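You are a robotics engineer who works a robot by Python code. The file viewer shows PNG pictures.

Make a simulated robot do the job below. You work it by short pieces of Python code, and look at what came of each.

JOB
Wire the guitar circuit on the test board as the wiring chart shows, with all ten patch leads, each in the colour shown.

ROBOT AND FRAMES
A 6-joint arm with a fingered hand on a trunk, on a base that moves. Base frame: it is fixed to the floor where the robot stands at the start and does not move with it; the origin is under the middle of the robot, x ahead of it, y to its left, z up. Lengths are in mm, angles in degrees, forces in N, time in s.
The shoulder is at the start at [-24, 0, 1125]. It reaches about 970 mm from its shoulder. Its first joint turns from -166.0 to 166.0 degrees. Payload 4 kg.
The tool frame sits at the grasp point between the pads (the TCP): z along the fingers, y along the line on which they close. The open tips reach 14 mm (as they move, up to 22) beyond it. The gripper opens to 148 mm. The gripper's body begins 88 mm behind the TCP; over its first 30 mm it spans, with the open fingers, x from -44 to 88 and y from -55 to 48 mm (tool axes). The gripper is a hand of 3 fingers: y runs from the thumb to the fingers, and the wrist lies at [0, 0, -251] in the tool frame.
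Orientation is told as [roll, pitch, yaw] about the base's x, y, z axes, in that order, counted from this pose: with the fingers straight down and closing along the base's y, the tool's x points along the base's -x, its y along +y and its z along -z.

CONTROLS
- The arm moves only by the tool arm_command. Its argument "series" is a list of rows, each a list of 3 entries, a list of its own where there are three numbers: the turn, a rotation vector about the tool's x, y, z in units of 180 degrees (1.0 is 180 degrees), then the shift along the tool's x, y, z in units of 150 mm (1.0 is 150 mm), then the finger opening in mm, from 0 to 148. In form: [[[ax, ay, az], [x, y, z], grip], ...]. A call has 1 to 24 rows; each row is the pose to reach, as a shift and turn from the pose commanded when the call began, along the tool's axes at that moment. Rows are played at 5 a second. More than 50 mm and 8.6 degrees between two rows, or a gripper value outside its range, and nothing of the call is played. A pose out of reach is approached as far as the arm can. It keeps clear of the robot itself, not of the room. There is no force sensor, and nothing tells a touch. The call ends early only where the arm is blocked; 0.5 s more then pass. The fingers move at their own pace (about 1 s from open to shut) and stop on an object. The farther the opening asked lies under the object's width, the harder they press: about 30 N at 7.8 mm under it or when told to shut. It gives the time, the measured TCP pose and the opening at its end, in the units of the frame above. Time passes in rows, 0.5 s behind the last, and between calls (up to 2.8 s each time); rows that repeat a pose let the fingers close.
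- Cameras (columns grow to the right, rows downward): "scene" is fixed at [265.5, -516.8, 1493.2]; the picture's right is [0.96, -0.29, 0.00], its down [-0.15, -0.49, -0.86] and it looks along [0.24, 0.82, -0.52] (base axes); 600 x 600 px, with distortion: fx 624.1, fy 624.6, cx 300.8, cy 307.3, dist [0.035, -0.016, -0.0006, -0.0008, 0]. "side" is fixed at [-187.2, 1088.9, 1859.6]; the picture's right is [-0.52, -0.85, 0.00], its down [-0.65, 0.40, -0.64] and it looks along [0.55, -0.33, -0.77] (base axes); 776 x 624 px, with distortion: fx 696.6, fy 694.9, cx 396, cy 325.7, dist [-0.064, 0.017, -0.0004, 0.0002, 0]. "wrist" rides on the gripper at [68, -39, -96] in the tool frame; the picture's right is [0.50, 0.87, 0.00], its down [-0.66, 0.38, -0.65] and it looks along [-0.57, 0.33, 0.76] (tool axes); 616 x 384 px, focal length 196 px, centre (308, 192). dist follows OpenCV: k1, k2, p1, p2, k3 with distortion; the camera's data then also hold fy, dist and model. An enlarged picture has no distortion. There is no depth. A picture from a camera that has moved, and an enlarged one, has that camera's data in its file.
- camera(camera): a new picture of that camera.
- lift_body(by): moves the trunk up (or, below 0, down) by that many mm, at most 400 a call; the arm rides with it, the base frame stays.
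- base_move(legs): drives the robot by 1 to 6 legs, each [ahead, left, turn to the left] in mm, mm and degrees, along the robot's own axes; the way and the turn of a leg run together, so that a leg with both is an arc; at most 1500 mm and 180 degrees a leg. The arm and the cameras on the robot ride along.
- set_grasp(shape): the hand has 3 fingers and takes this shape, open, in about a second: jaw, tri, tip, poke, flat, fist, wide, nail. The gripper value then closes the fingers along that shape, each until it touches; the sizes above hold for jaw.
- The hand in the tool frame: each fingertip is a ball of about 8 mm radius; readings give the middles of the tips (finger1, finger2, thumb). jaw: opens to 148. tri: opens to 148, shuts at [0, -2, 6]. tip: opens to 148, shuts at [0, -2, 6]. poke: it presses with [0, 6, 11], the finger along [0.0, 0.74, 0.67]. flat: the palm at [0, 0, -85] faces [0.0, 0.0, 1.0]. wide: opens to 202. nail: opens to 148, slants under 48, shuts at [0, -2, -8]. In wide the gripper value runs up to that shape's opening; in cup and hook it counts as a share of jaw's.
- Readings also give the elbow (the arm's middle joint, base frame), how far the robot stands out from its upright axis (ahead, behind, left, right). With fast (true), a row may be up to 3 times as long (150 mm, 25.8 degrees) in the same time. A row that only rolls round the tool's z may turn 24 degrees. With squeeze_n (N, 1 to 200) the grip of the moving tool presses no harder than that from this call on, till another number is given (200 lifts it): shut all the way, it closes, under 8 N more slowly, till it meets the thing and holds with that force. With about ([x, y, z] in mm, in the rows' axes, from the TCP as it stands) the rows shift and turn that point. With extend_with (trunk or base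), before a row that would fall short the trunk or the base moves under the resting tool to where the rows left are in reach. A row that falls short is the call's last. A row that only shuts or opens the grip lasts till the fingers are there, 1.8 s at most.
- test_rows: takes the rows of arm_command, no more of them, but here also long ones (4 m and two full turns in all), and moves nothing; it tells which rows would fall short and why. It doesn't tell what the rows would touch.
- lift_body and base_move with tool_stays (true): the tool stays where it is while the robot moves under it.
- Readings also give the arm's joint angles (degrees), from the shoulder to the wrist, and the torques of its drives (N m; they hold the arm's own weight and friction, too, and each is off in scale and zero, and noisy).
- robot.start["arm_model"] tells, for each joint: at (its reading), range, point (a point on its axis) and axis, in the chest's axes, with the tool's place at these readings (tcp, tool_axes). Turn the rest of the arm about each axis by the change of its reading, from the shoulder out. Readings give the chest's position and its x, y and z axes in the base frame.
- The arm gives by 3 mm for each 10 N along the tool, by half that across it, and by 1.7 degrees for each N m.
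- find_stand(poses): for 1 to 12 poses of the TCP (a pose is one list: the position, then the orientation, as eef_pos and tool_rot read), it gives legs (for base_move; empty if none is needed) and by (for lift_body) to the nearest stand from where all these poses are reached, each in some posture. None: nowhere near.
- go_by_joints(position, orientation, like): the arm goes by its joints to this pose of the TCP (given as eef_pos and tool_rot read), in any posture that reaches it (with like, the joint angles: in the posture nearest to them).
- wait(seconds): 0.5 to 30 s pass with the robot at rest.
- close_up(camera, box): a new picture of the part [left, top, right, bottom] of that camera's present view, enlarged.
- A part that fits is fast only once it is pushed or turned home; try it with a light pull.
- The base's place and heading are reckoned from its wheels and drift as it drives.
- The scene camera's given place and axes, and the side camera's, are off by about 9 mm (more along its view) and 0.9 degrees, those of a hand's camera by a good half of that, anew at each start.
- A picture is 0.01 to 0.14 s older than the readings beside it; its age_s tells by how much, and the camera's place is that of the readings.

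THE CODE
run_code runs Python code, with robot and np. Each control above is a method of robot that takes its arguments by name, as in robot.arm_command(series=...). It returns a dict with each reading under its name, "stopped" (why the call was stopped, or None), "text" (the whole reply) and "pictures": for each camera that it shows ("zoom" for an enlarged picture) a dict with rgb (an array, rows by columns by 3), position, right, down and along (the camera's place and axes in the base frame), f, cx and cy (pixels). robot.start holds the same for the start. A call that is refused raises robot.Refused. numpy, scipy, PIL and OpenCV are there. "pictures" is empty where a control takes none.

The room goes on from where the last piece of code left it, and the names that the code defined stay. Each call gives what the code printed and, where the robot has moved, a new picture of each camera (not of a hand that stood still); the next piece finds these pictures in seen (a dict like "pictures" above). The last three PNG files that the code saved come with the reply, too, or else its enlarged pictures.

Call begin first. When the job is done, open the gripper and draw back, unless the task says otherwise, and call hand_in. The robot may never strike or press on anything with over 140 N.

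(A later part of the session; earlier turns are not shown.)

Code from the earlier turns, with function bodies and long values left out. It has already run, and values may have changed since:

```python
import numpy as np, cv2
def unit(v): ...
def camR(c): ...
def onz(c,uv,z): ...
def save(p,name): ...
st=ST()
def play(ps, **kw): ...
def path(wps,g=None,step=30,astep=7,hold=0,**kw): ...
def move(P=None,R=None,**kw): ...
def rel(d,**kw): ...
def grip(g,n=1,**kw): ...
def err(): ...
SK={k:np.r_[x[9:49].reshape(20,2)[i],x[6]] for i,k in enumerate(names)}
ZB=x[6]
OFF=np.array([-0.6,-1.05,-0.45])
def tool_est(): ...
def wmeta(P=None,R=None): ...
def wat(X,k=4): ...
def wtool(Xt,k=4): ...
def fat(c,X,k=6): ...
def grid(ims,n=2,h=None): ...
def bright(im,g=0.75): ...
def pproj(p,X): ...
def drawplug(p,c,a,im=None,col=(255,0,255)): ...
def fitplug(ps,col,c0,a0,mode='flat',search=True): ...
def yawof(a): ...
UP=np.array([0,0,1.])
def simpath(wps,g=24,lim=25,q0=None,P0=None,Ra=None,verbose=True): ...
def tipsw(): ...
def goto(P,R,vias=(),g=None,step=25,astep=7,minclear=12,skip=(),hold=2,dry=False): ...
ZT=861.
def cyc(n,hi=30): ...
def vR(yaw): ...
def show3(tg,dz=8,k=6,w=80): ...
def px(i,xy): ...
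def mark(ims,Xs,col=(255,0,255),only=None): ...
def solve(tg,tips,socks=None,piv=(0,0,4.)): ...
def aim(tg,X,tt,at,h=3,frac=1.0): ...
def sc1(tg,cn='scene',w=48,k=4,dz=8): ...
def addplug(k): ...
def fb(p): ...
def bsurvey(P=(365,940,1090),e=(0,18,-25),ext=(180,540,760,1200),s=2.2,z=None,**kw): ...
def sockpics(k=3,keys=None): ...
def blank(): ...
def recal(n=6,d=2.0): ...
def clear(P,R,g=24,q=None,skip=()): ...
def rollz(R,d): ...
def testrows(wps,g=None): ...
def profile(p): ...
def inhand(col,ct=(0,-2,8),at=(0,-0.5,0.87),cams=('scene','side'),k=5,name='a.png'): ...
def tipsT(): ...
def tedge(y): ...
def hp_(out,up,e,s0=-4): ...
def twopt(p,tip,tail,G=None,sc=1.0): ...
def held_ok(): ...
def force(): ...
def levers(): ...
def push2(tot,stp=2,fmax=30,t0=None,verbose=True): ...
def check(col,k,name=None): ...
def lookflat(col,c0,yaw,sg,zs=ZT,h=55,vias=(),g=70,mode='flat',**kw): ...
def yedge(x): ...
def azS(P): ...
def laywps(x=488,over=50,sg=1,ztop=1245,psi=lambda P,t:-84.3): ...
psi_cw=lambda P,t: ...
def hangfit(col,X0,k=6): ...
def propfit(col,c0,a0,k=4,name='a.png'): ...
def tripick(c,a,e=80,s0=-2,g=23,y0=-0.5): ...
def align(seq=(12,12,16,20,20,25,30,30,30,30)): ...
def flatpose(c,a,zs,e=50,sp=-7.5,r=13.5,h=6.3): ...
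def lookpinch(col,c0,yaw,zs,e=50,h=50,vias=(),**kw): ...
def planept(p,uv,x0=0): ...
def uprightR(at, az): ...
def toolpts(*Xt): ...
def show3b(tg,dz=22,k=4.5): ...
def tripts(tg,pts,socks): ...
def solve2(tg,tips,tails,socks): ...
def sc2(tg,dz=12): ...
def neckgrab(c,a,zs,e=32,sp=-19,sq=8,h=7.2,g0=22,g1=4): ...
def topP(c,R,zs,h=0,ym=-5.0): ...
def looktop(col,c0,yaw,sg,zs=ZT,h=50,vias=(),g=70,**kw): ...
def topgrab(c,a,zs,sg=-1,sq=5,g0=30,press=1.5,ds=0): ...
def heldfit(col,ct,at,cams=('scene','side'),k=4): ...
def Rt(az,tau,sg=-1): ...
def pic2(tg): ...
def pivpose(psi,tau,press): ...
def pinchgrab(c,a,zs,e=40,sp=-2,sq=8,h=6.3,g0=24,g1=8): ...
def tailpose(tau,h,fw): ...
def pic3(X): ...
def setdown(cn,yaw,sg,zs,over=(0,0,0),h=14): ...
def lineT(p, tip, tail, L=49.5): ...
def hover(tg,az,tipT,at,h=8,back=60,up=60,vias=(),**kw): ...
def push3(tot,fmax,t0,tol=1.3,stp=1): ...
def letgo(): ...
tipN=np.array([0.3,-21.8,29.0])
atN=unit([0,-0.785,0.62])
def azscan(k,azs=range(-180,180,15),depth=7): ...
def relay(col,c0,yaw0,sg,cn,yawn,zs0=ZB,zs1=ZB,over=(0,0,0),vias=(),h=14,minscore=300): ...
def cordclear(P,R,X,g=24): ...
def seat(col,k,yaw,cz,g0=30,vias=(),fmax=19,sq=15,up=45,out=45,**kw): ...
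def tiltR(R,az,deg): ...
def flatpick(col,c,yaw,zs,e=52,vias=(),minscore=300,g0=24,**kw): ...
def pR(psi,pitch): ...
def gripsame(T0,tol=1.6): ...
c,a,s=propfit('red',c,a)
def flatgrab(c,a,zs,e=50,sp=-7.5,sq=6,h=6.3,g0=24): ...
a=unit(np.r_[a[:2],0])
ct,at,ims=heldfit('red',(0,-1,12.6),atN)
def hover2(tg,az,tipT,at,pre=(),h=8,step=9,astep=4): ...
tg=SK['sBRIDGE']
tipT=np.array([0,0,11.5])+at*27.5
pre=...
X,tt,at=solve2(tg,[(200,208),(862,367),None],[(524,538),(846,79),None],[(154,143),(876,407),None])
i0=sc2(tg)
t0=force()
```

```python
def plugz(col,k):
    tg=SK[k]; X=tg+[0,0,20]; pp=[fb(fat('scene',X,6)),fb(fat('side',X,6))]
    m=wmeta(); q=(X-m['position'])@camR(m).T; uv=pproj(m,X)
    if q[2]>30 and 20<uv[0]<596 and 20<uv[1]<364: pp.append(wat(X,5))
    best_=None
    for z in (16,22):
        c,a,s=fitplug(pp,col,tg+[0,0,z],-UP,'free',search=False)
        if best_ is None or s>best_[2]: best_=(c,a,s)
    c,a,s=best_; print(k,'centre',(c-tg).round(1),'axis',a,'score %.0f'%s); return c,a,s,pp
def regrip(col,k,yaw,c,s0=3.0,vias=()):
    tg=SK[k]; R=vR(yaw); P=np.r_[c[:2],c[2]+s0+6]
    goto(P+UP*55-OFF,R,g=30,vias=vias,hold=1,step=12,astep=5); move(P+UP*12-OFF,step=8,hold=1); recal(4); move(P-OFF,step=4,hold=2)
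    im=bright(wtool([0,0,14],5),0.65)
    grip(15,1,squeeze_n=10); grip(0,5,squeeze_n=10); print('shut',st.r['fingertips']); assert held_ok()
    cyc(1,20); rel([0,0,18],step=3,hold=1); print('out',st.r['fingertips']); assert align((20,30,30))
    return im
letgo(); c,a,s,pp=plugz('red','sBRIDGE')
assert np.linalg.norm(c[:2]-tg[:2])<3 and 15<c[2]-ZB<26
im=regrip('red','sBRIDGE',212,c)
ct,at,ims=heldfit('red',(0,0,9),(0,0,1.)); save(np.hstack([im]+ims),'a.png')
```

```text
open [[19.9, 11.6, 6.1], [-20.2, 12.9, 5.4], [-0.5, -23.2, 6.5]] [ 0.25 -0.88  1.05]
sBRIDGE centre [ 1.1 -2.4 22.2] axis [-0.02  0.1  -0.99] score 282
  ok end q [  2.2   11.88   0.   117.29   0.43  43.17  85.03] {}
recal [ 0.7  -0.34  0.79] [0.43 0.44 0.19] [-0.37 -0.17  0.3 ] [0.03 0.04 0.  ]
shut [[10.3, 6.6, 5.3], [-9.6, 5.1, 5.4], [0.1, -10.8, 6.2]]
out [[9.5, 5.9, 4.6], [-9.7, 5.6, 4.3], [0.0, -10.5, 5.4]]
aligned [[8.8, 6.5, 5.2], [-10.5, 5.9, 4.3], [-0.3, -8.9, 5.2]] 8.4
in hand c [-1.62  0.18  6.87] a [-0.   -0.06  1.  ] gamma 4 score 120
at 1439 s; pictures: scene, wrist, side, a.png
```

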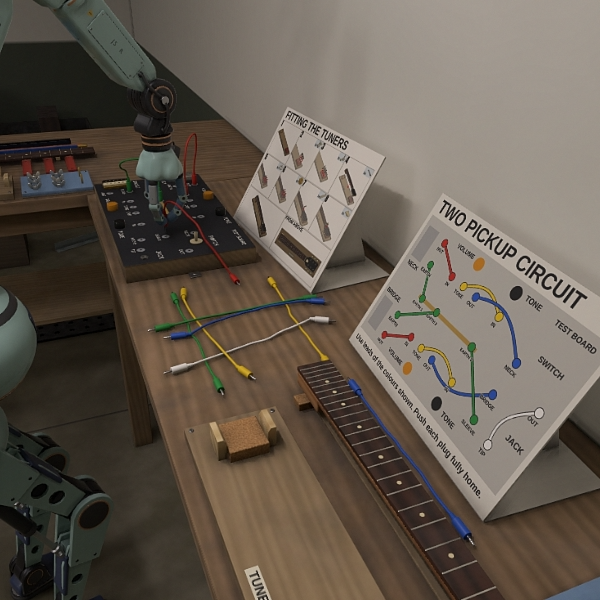

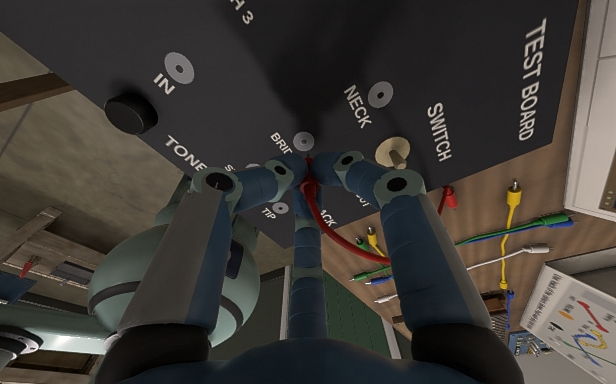

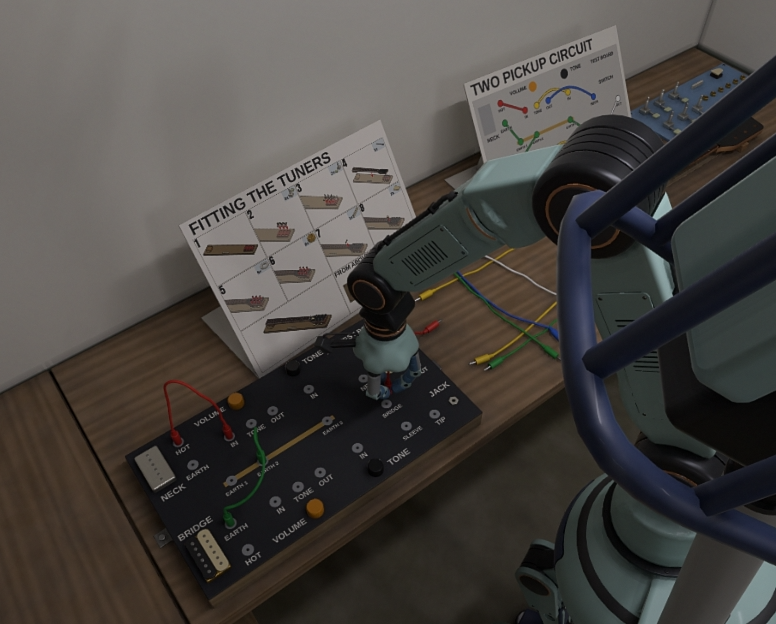

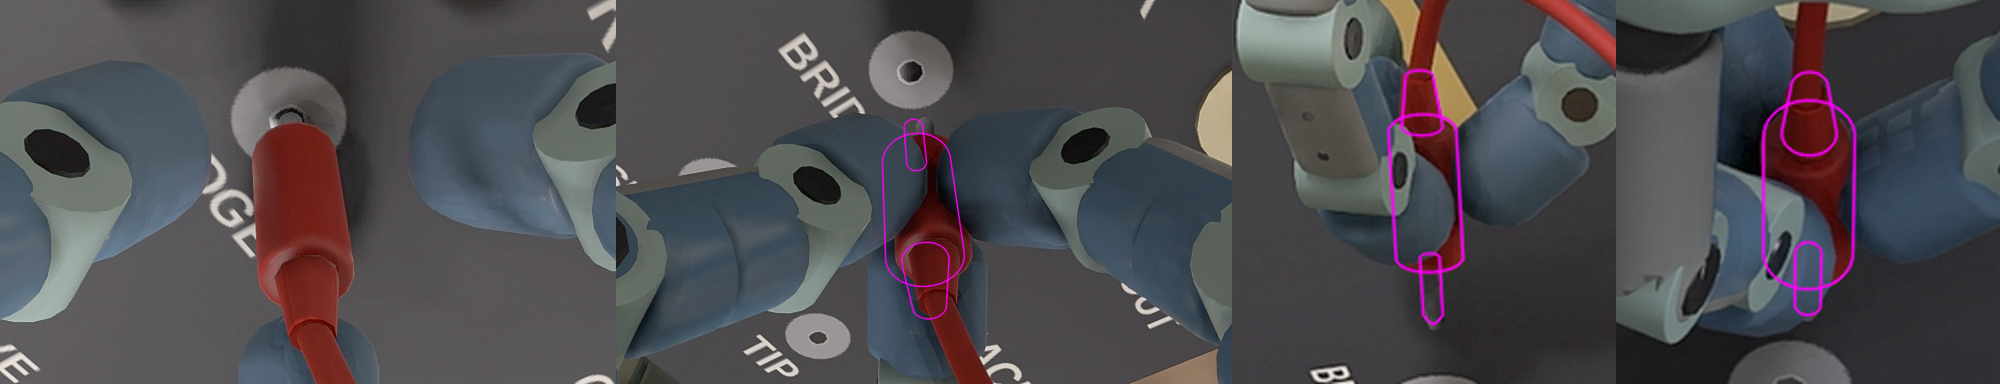

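```python
def arcwps(L,tg,yaws,rr=225,angs=(80,65,50,35,22)):
    # hand positions on an arc round the landing spot L, towards the socket
    d=unit(np.r_[(tg-L)[:2],0]); out=[]
    for an,yw in zip(angs,np.linspace(yaws[0],yaws[1],len(angs))):
        r_=rr+(90-an)*0.45
        out.append((np.r_[L[:2],ZB]+d*(30+r_*np.cos(np.radians(an)))+UP*(r_*np.sin(np.radians(an))),vR(yw)))
    return out
wps=[(np.array([385,745,1040.]),vR(212)),(np.array([420,690,1150.]),vR(212)),(np.array([400,730,1180.]),vR(212)),(np.array([352,850,1180.]),vR(205))]
ok,q,w,qs=simpath(wps,10); assert ok
path(wps,step=10,astep=4,hold=6); print(st.r['fingertips'])
pp=[fat('scene',np.array([370,820,1040.]),2.2),fat('side',np.array([370,820,1000.]),2.5)]
save(grid([bright(p) for p in pp],2,600),'a.png')
try: c,a,_=hangfit('red',np.array([375,815,985.]))
except Exception as e: print(e)
```

```text
ok end q [ -6.59   3.66   0.    93.84  -0.9   74.88 101.29] {}
[[8.8, 6.5, 5.2], [-10.5, 5.9, 4.3], [-0.3, -8.9, 5.2]]
hang [371.72 798.93 971.75] [ 0.01 -0.01 -1.  ] res [2.04 2.04] score 325
at 1451 s; pictures: scene, wrist, side, a.png
```

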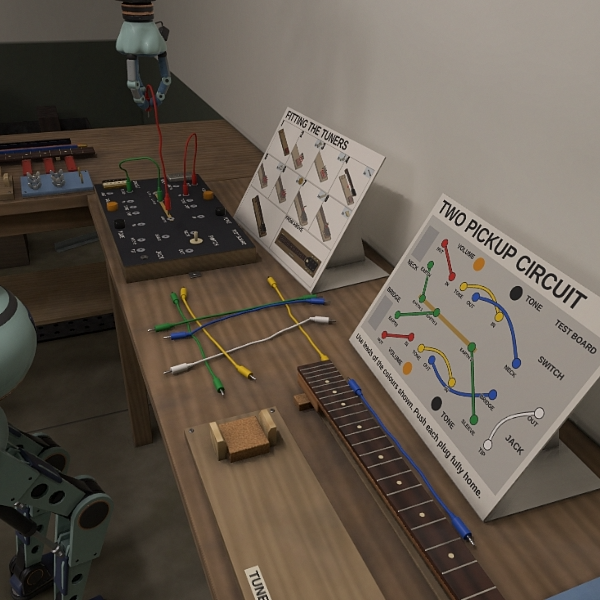

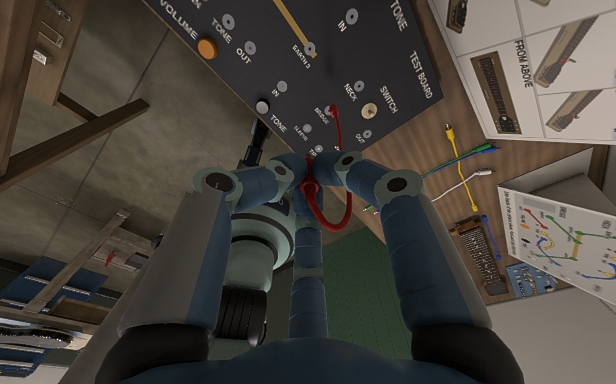

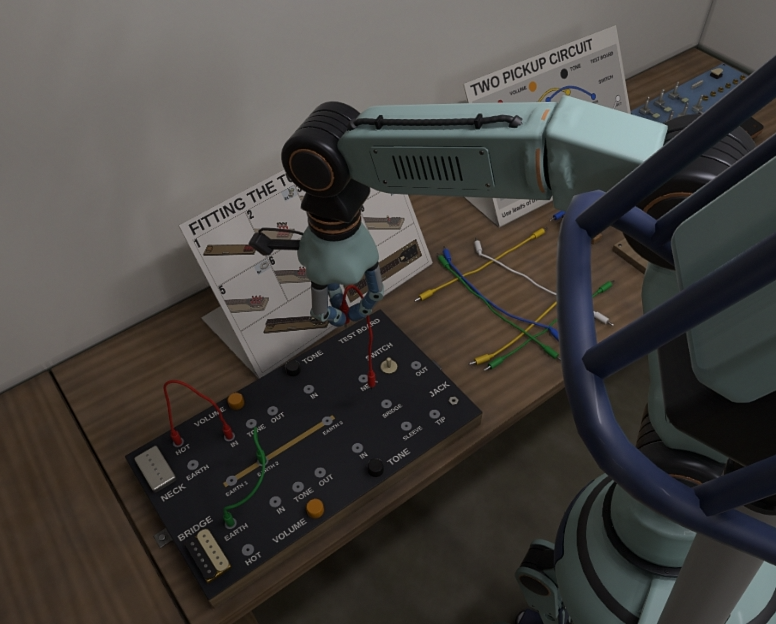

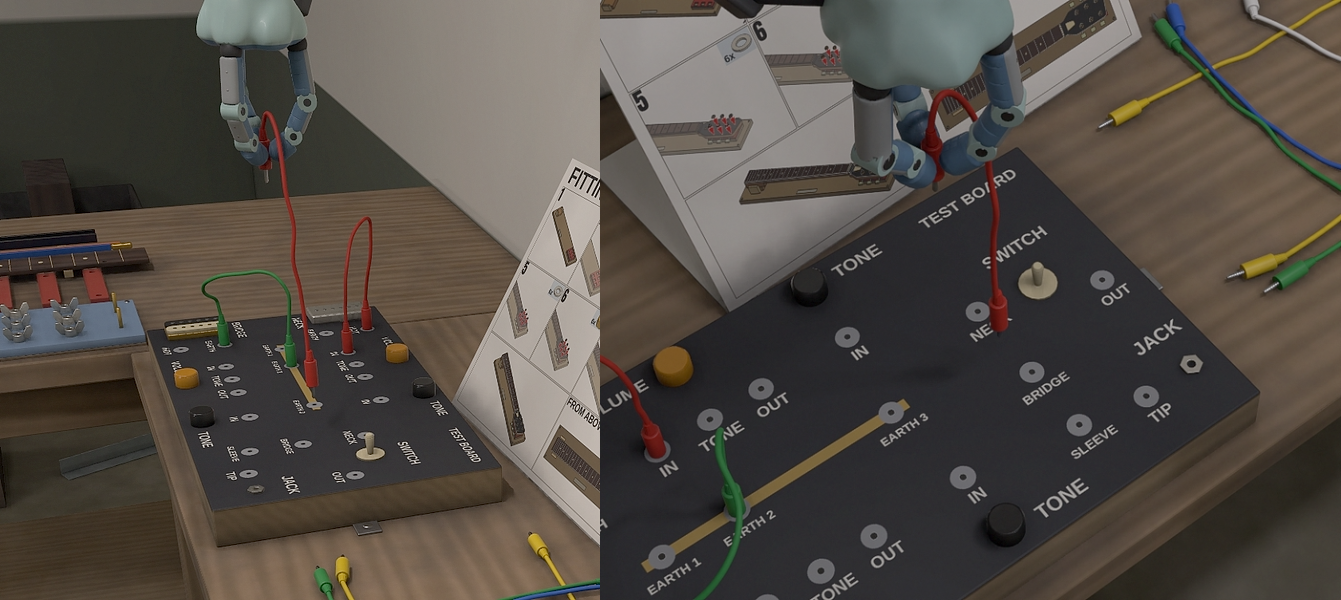

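```python
def vhover(tg,yaw,pre,h=8,tz=33.,step=9):
    wps=list(pre)+[(tg+[0,0,tz+h+12]-OFF,vR(yaw))]; ok,q,w,qs=simpath(wps,10); assert ok
    path(wps,step=step,astep=4,hold=1); print(st.r['fingertips']); recal(4)
    move(tg+[0,0,tz+h]-OFF,step=4,hold=2)
    ims=show3(tg,dz=12); save(np.hstack(mark(ims,[tg]+toolpts(np.array([0,0,tz])))),'a.png')
tg=SK['bHOT']
pre=[(np.array([358,866,1140.]),vR(205)),(np.array([342,892,1127.]),vR(205)),(np.array([312,940,1100.]),vR(205)),(np.array([275,980,1062.]),vR(205)),(np.array([245,1012,1022.]),vR(203)),(np.array([232,1050,982.]),vR(200))]
vhover(tg,197,pre)
```

```text
ok end q [-32.72  32.96   0.    88.8   -5.25  51.88 138.25] {'plugs': (24.4, 'tip0')}
[[9.4, 4.6, 5.1], [-9.6, 5.7, 4.7], [-0.3, -8.9, 5.2]]
recal [0.59 0.07 0.74] [0.16 0.54 0.99] [ 0.07  0.12 -0.2 ] [0. 0. 0.]
at 1465 s; pictures: scene, wrist, side, a.png
```

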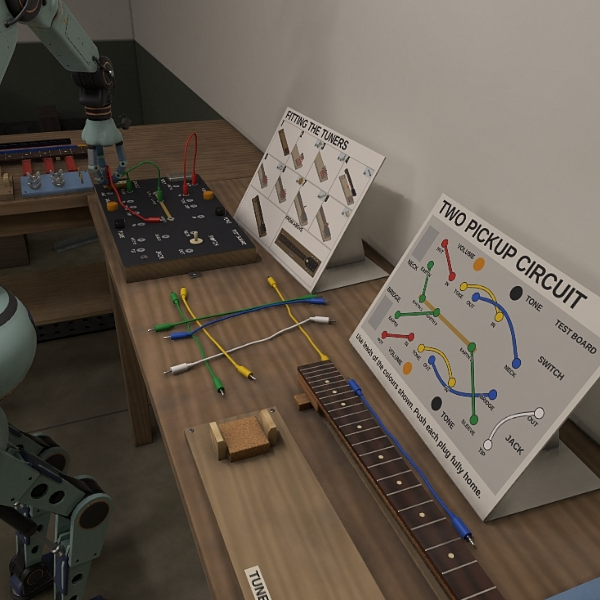

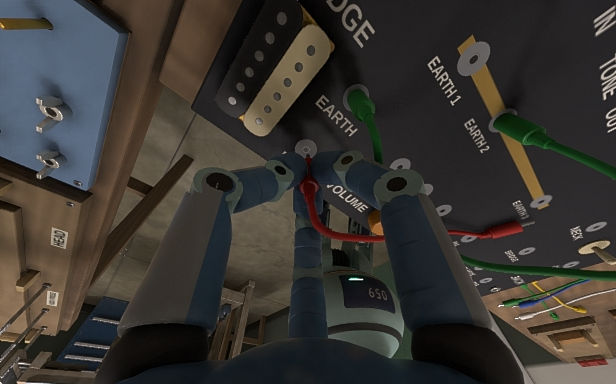

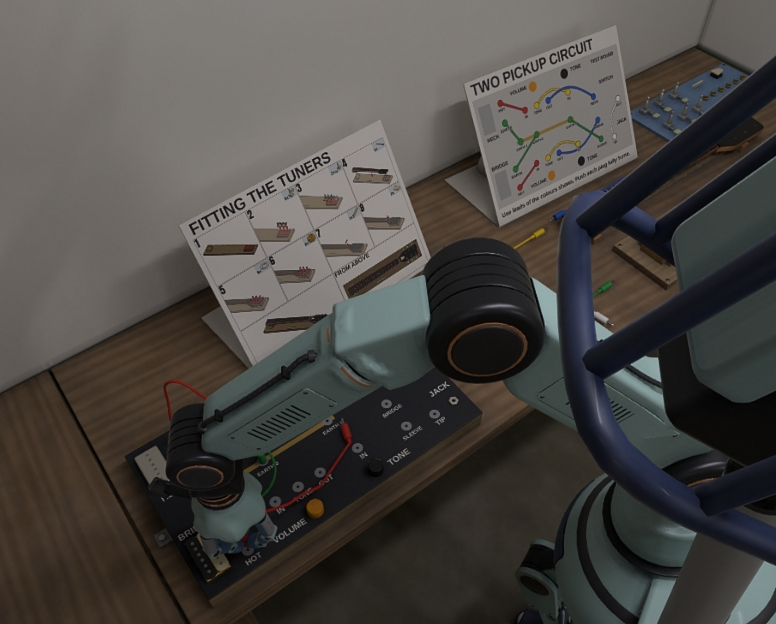

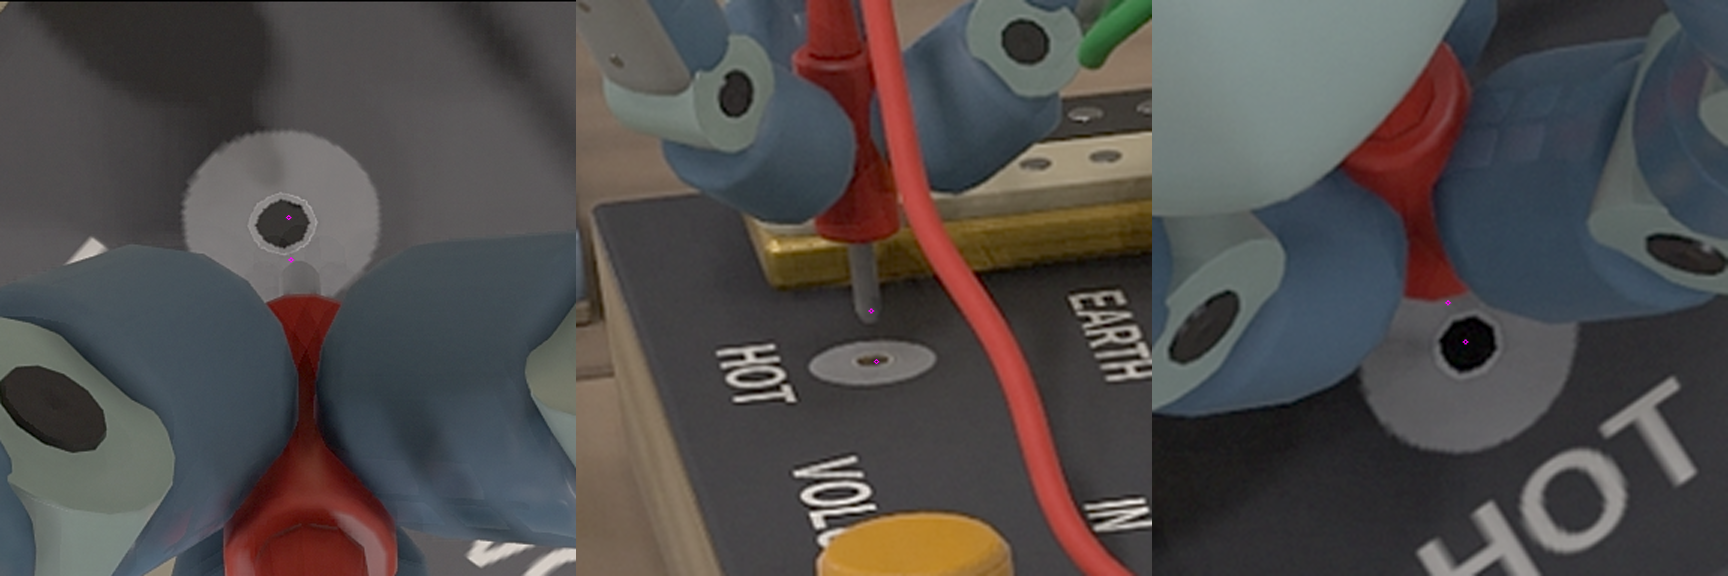

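```python
def vinsert(col,k,yaw,tips,socks,up=8,out=40,frac=0.7):
    tg=SK[k]; X,tt,at=solve(tg,tips,socks); aim(tg,X,tt,at,2.0,frac=frac)
    t0=force(); L=levers(); z0=st.Pc[2]; ok=True
    for i in range(13):
        rel([0,0,-2],step=1,hold=1); F=((force()-t0)/L).mean(); d=z0-st.Pc[2]; print('%.0f:%.0f'%(d,F),end=' ')
        if d<8.5 and F>9: ok=False; break
        if F>14.5: break
    print(st.r['fingertips']); im=sc1(tg,dz=12,w=48,k=3)
    if not ok or d<13:
        save(im,'a.png'); print('NOT IN?'); return False
    rel([0,0,F*0.35],step=2,hold=1); grip(30,4)
    rel([0,0,16],step=8,hold=1)
    seat(col,k,yaw,14.5,up=up,out=out); addplug(k); return True
vinsert('red','bHOT',197,[(300,271),(868,321),None],[(283,223),(872,360),None])
```

```text
tip-tg [ 0.28 -1.73  6.41] res [0.07 0.07] tip tool [-0.47  1.65 34.13] ang [-3.1 -0.9] world axis [-0.   -0.06 -1.  ]
2:-0 4:0 6:1 8:4 10:4 12:5 14:8 16:10 18:12 20:11 22:11 24:15 [[9.2, 5.2, 4.4], [-9.5, 6.2, 3.7], [-0.3, -8.9, 5.2]]
clear {'plugs': (10.0, 'f0'), 'pickups': (10.1, 'tip2')}
  ok end q [-32.53  33.42   0.    88.94  -5.27  51.28 138.13] {'plugs': (11.0, 'f0'), 'pickups': (14.1, 'tip2')}
Traceback (most recent call last):
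  File "code200", line 15, in <module>
    vinsert('red','bHOT',197,[(300,271),(868,321),None],[(283,223),(872,360),None])
    ~~~~~~~^^^^^^^^^^^^^^^^^^^^^^^^^^^^^^^^^^^^^^^^^^^^^^^^^^^^^^^^^^^^^^^^^^^^^^^^
  File "code200", line 14, in vinsert
    seat(col,k,yaw,14.5,up=up,out=out); addplug(k); return True
    ~~~~^^^^^^^^^^^^^^^^^^^^^^^^^^^^^^
  File "code183", line 5, in seat
    goto(Pn+UP*up,R,g=g0,vias=vias,hold=1,**kw); move(Pn,step=8,hold=2); t0=force(); print('err',(err()[0]-OFF).round(1))
    ~~~~^^^^^^^^^^^^^^^^^^^^^^^^^^^^^^^^^^^^^^^
RuntimeError: path not ok {'plugs': (np.float64(11.0), 'f0')}
at 1478 s; pictures: scene, wrist, side, 1833_zoom.png
```

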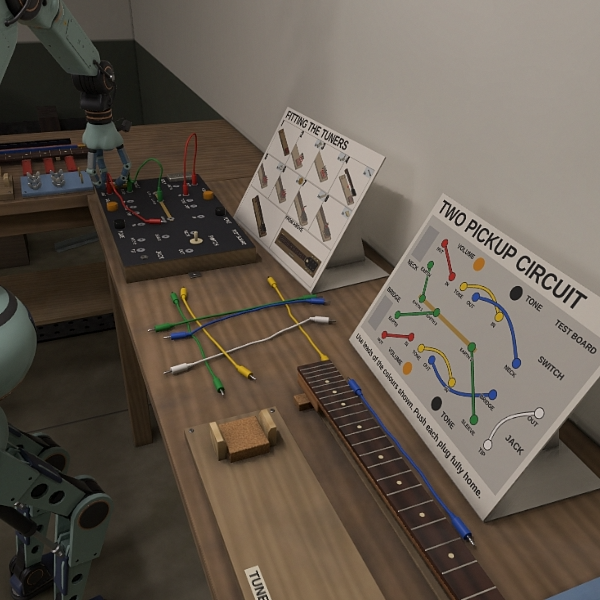

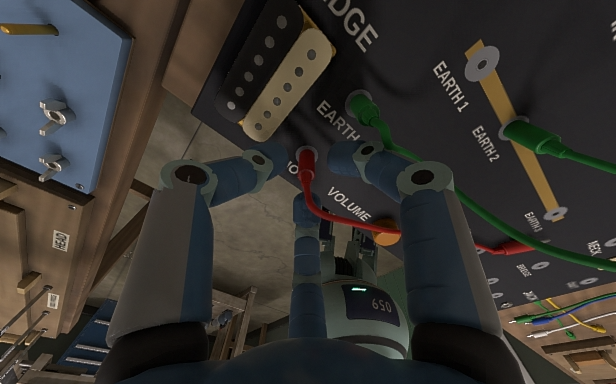

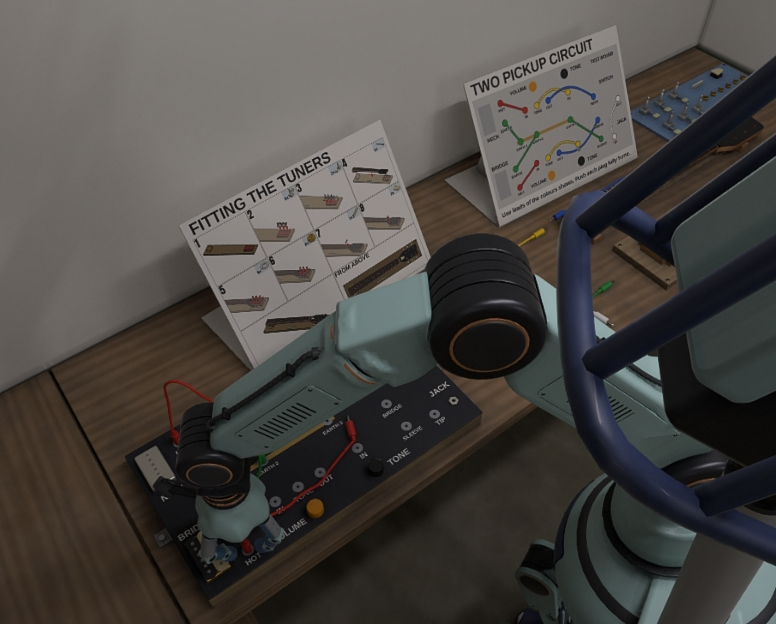

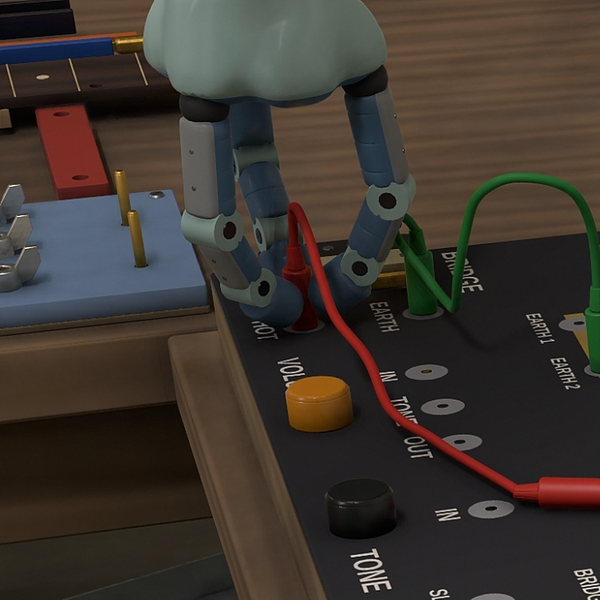

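```python
_seat=seat
def seat(col,k,yaw,cz,**kw):
    kw.setdefault('minclear',3); return _seat(col,k,yaw,cz,**kw)
seat('red','bHOT',197,14.5,up=4,out=45,g0=26); addplug('bHOT')
move(st.Pc+[-10,-10,70],step=12,g=34)
ims=check('green','bEARTH'); save(np.hstack(ims+[cv2.resize(bright(fat('scene',np.array([300,1000,940.]),4)),(300,300))]),'b.png')
```

```text
clear {'pickups': (10.8, 'tip2'), 'plugs': (11.2, 'f0')}
  ok end q [-32.5   33.76   0.    89.07  -5.3   50.81 138.15] {'plugs': (11.6, 'f0'), 'pickups': (12.7, 'tip2')}
err [ 1.3 -1.  -0.2]
shut [[5.7, 3.0, 6.1], [-9.0, 6.0, 6.1], [0.1, -7.5, 7.5]]
0.1:5 -0.1:8 -0.2:13 -0.5:19 -0.7:21 [[5.7, 3.0, 6.1], [-8.7, 5.0, 5.7], [-0.8, -7.1, 5.9]]
open [[22.6, 12.9, 6.3], [-21.8, 13.3, 5.6], [-0.1, -25.2, 6.1]] [ 1.1 -0.2 -0.3]
bHOT centre [-0.6  -0.61 13.62] axis [ 0.01  0.02 -1.  ] score 305
bEARTH centre [ 0.44 -0.33 14.08] axis [-0.03  0.01 -1.  ] score 292
at 1492 s; pictures: scene, wrist, side, a.png, b.png
```

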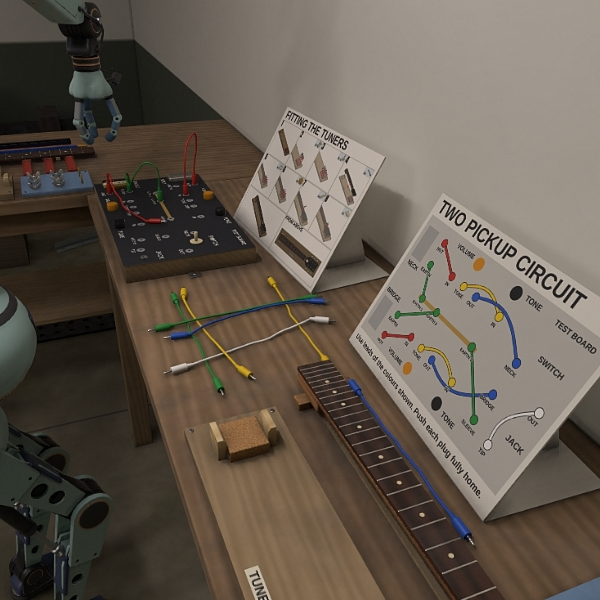

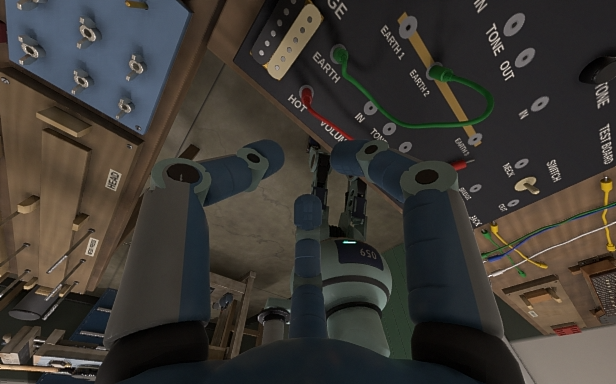

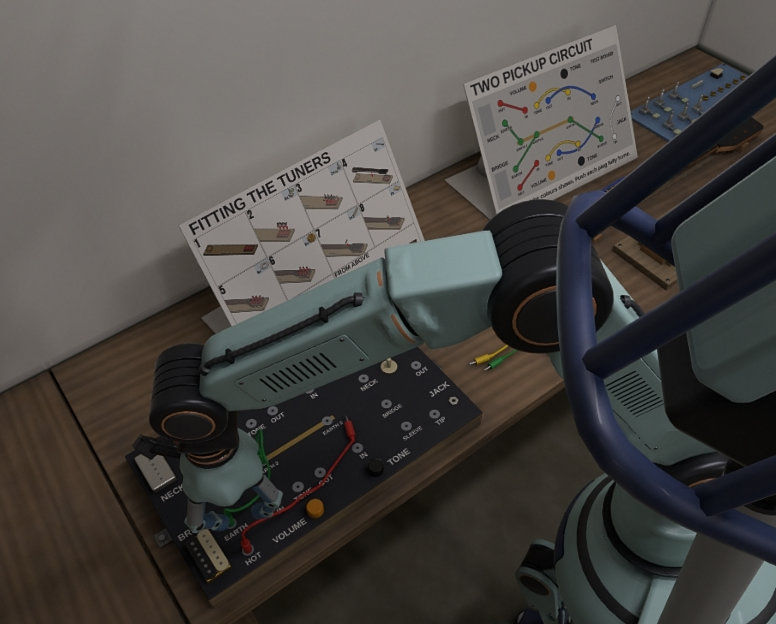

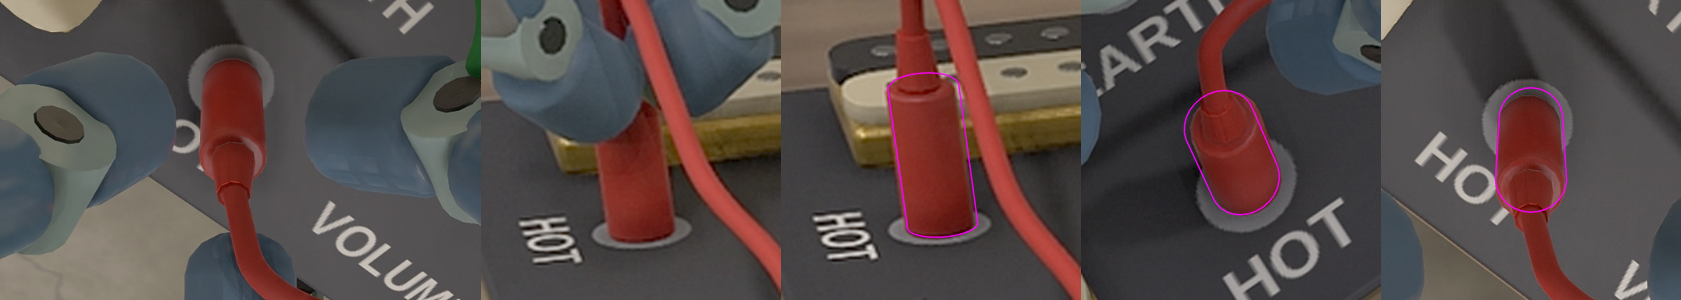

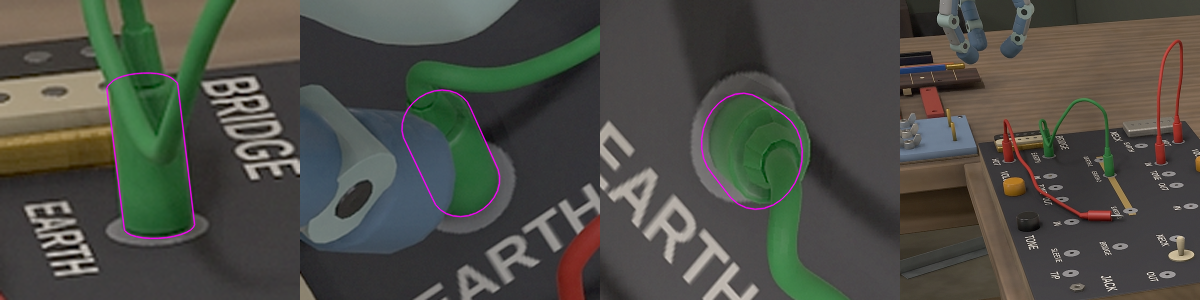

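```python
T=bsurvey(P=(340,900,1110),e=(0,15,-25),ext=(200,520,760,1160),s=2.2,vias=[[290,980,1120]])
pp=[fat('scene',np.array([340,980,940.]),4),fat('side',np.array([340,980,930.]),3.2)]
save(grid([bright(p) for p in pp],2,600),'b.png'); save(T[1],'a.png')
```

```text
ok end q [ -5.23  14.07   0.    92.3   12.72  74.05 -34.62] {}
at 1498 s; pictures: scene, wrist, side, b.png, a.png
```

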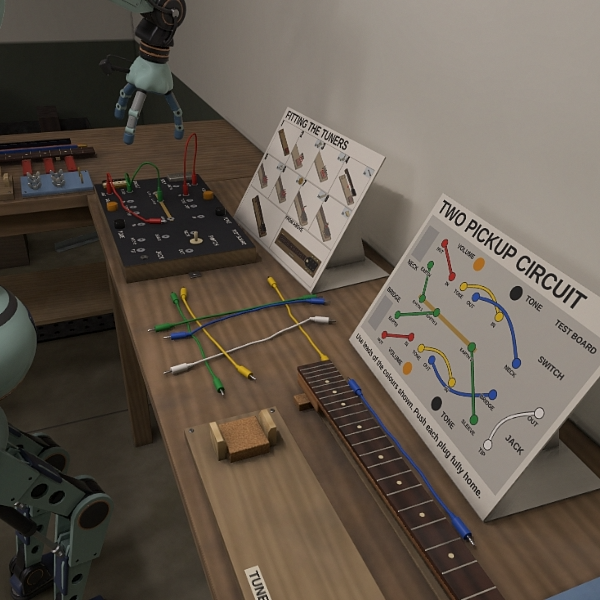

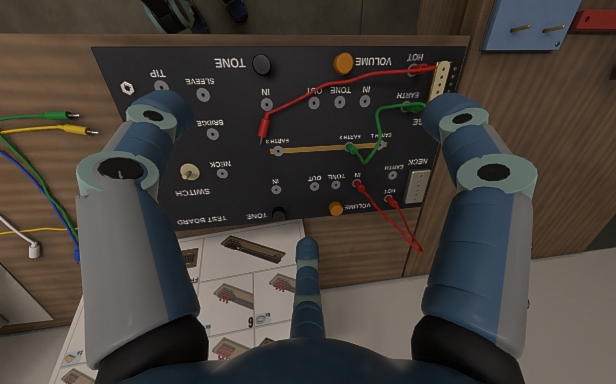

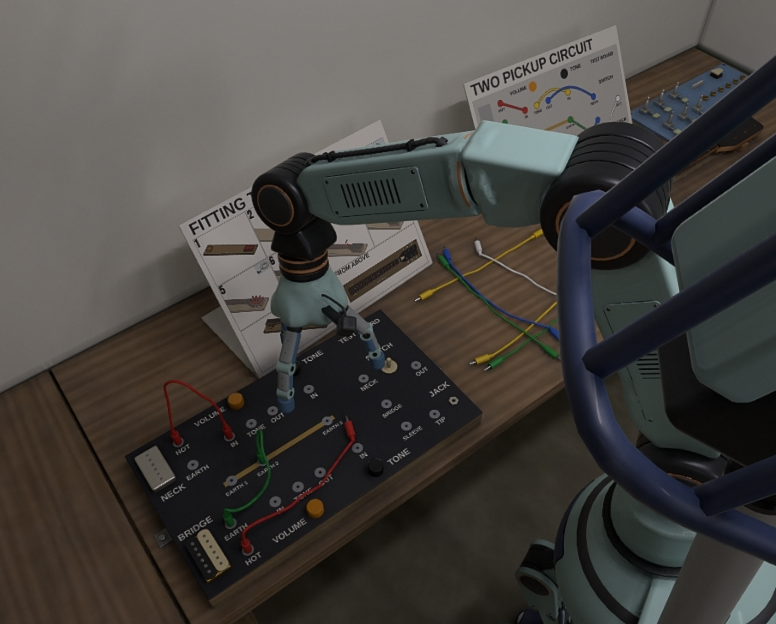

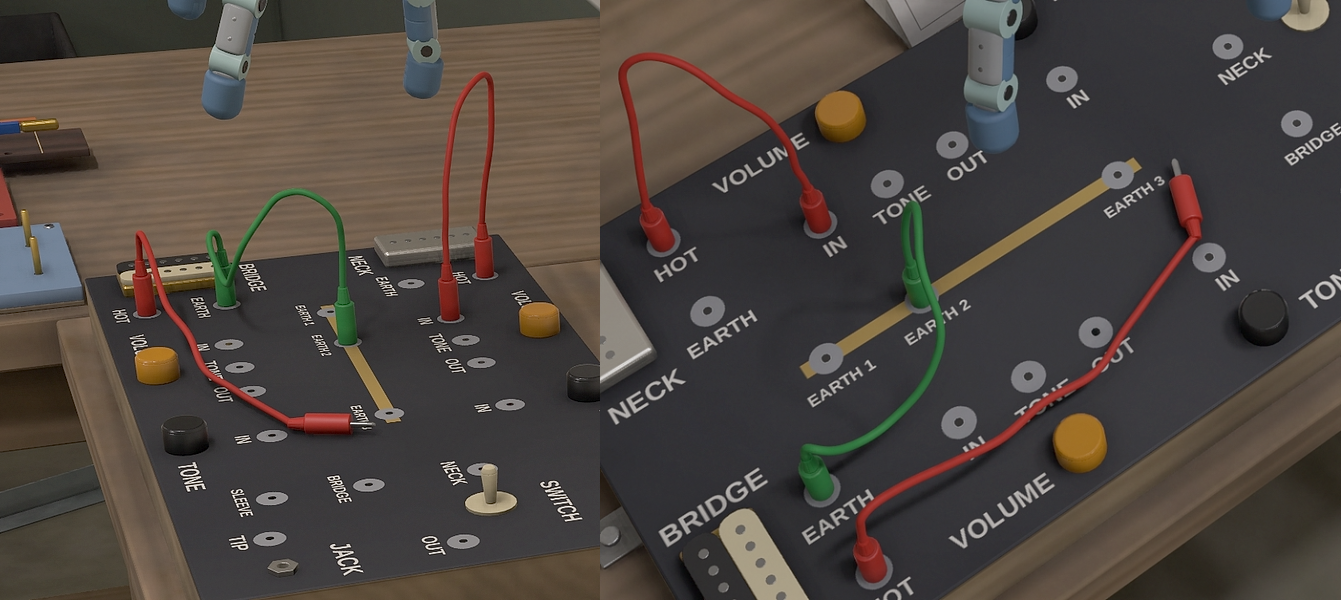

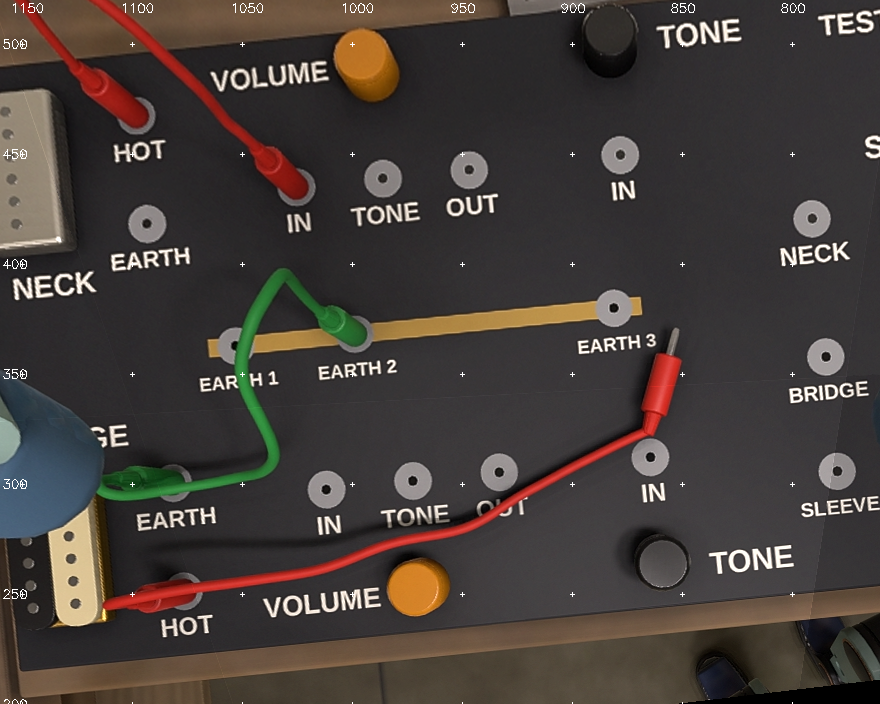

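```python
def flatpick(col,c,yaw,zs,e=52,vias=(),minscore=300,g0=24,h=5.5,**kw):
    c0=np.array(c,float); c,a,s=lookpinch(col,c,yaw,zs,e=e,vias=vias,**kw); assert s>minscore and np.linalg.norm(c[:2]-c0[:2])<20
    recal(4); p=wat(c,4); c,a,s=fitplug([p],col,c,a,'flat',search=False); print('again',c,yawof(a))
    flatgrab(c,a,zs,e=e,sp=-8,sq=5.5,h=h,g0=g0); rel([0,0,20],step=4,hold=2); T=tipsT(); print('lifted',T.tolist())
    save(np.hstack([drawplug(p,c,a),bright(wtool([0,-2,8],5))]),'b.png')
    return abs(T[0,0]-T[1,0])>21.5 and T[2,1]<-9.3
azscan('bIN',range(-120,-40,20),5)
ok=flatpick('red',(346,859),-15,ZB); print(ok)
tg=SK['bIN']
if ok:
    pre=[(np.array([338,868,945.]),pR(-62,5)),(np.array([325,890,985.]),pR(-75,55)),(np.array([305,950,985.]),pR(-80,88))]
    hover2(tg,-80,tipN,unit(atN),pre)
```

```text
-120 [[-20, 138, -10, -42, -1]] {'knobs': (-3.9, 'f2'), 'board': (8.4, 'f2')}
-100 [[-9, 133, 130, 41, -168], [-9, 133, -50, -41, 12]] {'board': (8.4, 'f2'), 'knobs': (14.7, 'f2')}
-80 [[-3, 122, 95, 46, -154], [-3, 122, -85, -46, 26]] {'board': (8.4, 'f2')}
-60 [[-1, 107, 69, 57, -144], [-1, 107, -111, -57, 36]] {'board': (8.4, 'f2')}
  ok end q [-30.05  15.77   0.   129.88 -72.73  42.42 -43.43] {}
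plug [342.47 860.28 907.11] yaw -15.7 score 412 {'board': (1.5, 'f1'), 'knobs': (15.5, 'f0')} q [-29.7  15.8   0.  130.  -73.3  42.  -43.6]
recal [ 0.68 -0.3  -0.37] [0.29 0.41 0.23] [-0.13  0.09  0.38] [0.09 0.08 0.08]
again [342.42 860.71 907.11] -15.545391111589186
bias [ 0.8  0.1 -0.7] tips z [ 7.1  7.4 25.1]
shut [[12.1, 5.5, 4.4], [-11.5, 4.6, 4.2], [-0.1, -11.2, 3.6]] tips z [ 7.5  8.3 18.4]
lifted [[12.1, 5.5, 4.4], [-11.5, 4.6, 4.2], [-0.1, -11.2, 3.6]]
True
  ok end q [  -3.01   24.8     0.    121.82   89.96   46.1  -146.42] {}
[[11.0, 3.5, 3.8], [-10.5, 3.8, 3.0], [-0.1, -9.7, 3.7]]
recal [ 1.3  -0.09  0.58] [0.22 0.67 0.45] [ 0.22 -0.06  0.  ] [0. 0. 0.]
[[11.5, 2.8, 3.8], [-10.5, 3.8, 3.0], [0.2, -8.3, 3.0]] [-1.1  0.3  0.5] [  -2.9   28.3    0.   121.9   93.5   46.3 -151.6]
at 1539 s; pictures: scene, wrist, side, b.png, a.png
```

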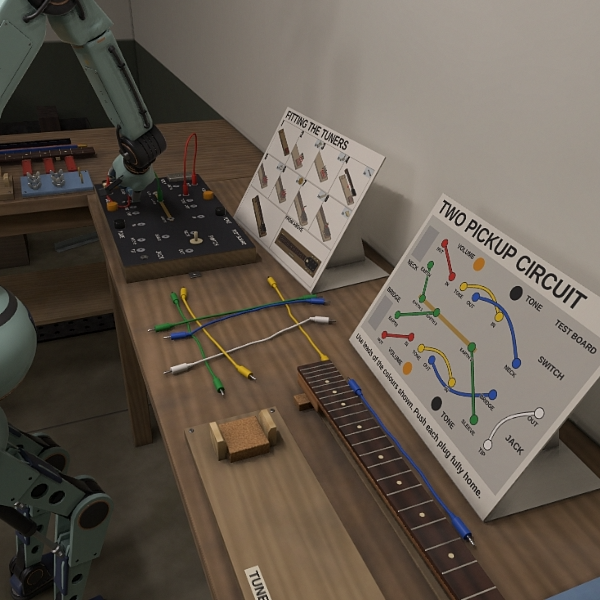

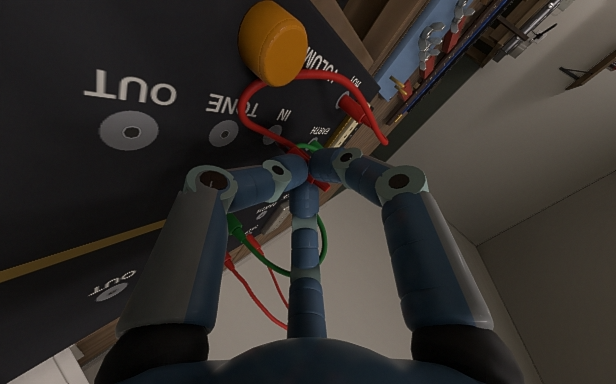

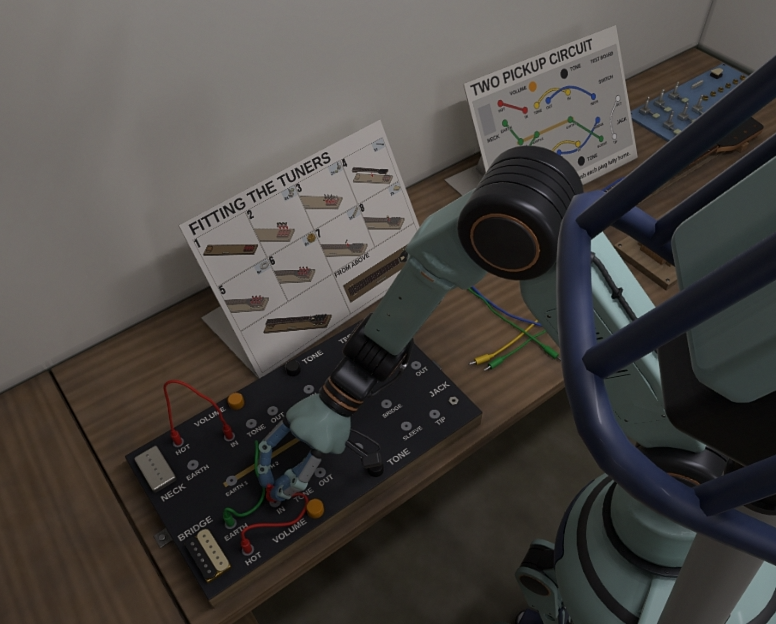

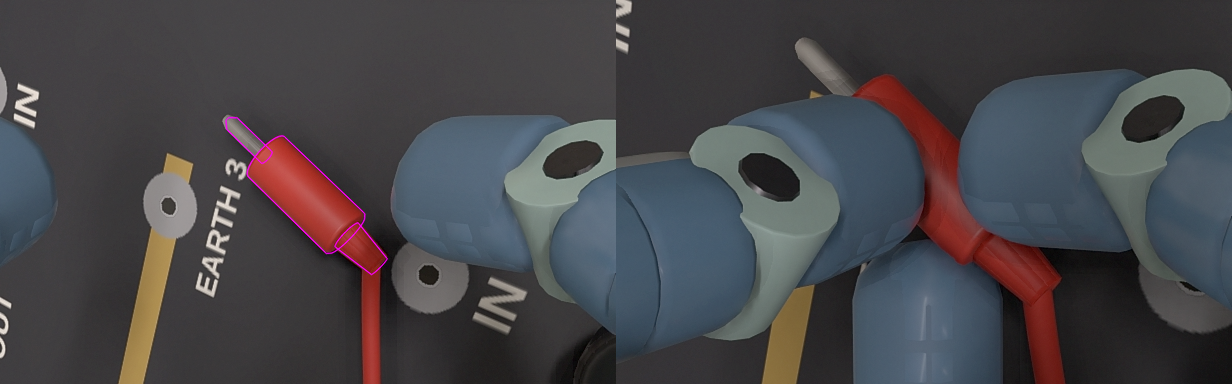

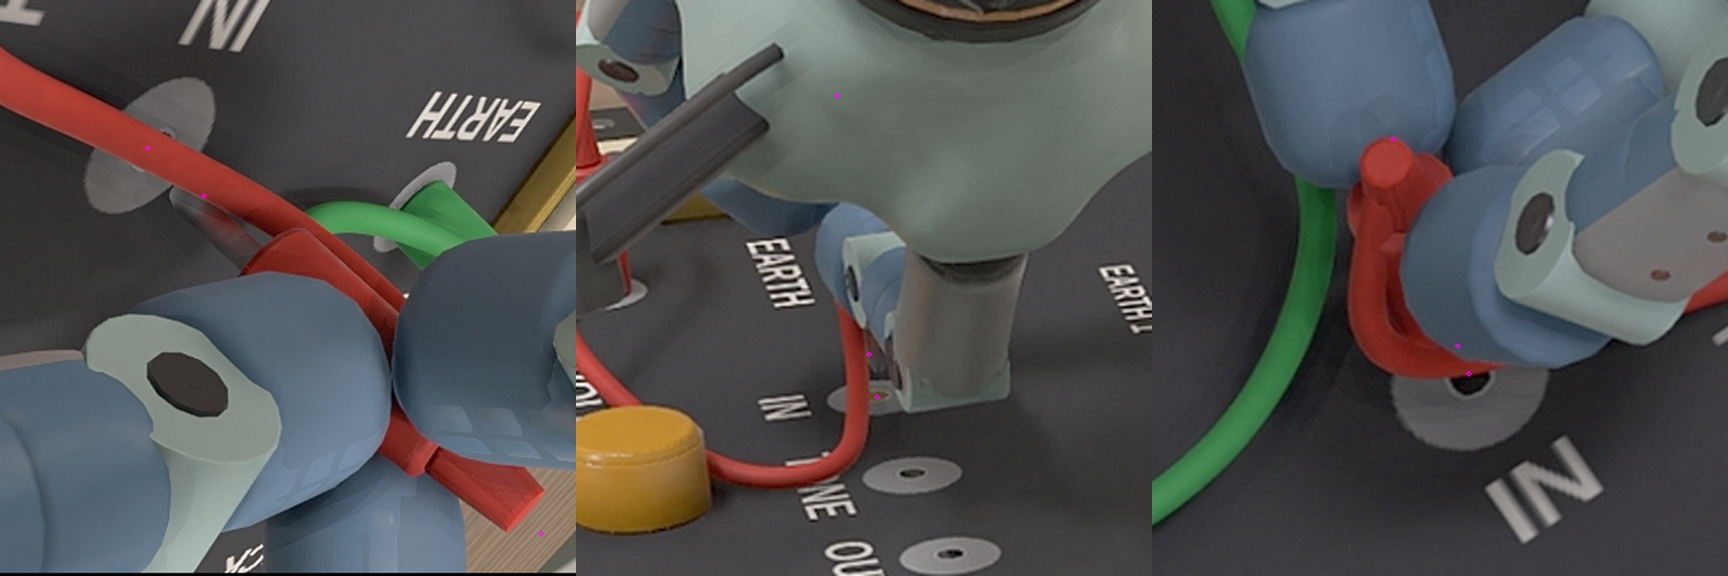

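```python
def solveW(tg,tip,tail,sock):
    p,uv=px(0,tip); _,uv2=px(0,tail); A,B,at=lineT(p,uv,uv2); P,R=tool_est()
    H=onz(p,px(0,sock)[1],tg[2]); X=P+R@A+(tg-H); print('tip-tg',X-tg,'hole seen off',H-tg,'axis',R@at); return X,A,at
X,tt,at=solveW(tg,(175,193),(523,510),(150,146))
Y,e2=tripts(tg,[(523,510),None,(1384,163)],[(150,146),None,(1470,380)]); print('tail',Y-tg,e2,'model tail',X-tool_est()[1]@at*49.5-tg)
aim(tg,X,tt,at,2.5,frac=0.7); print(st.r['fingertips'])
ims=show3b(tg,dz=16); save(np.hstack(mark(ims,[tg]+toolpts(tt))),'a.png')
```

```text
tip [ -0.28 -24.58  27.79] tail [-0.28 15.72  1.58] len 48.1 gamma 57.0
tip-tg [ 0.77 -2.47  6.84] hole seen off [-0.27  0.24  0.  ] axis [ 0.02 -0.09 -1.  ]
tail [-0.15  1.62 54.68] [0.05 0.05] model tail [-0.08  1.81 56.15]
[[11.5, 2.8, 3.8], [-10.5, 3.8, 3.0], [0.2, -8.3, 3.0]]
at 1540 s; pictures: scene, wrist, side, a.png
```

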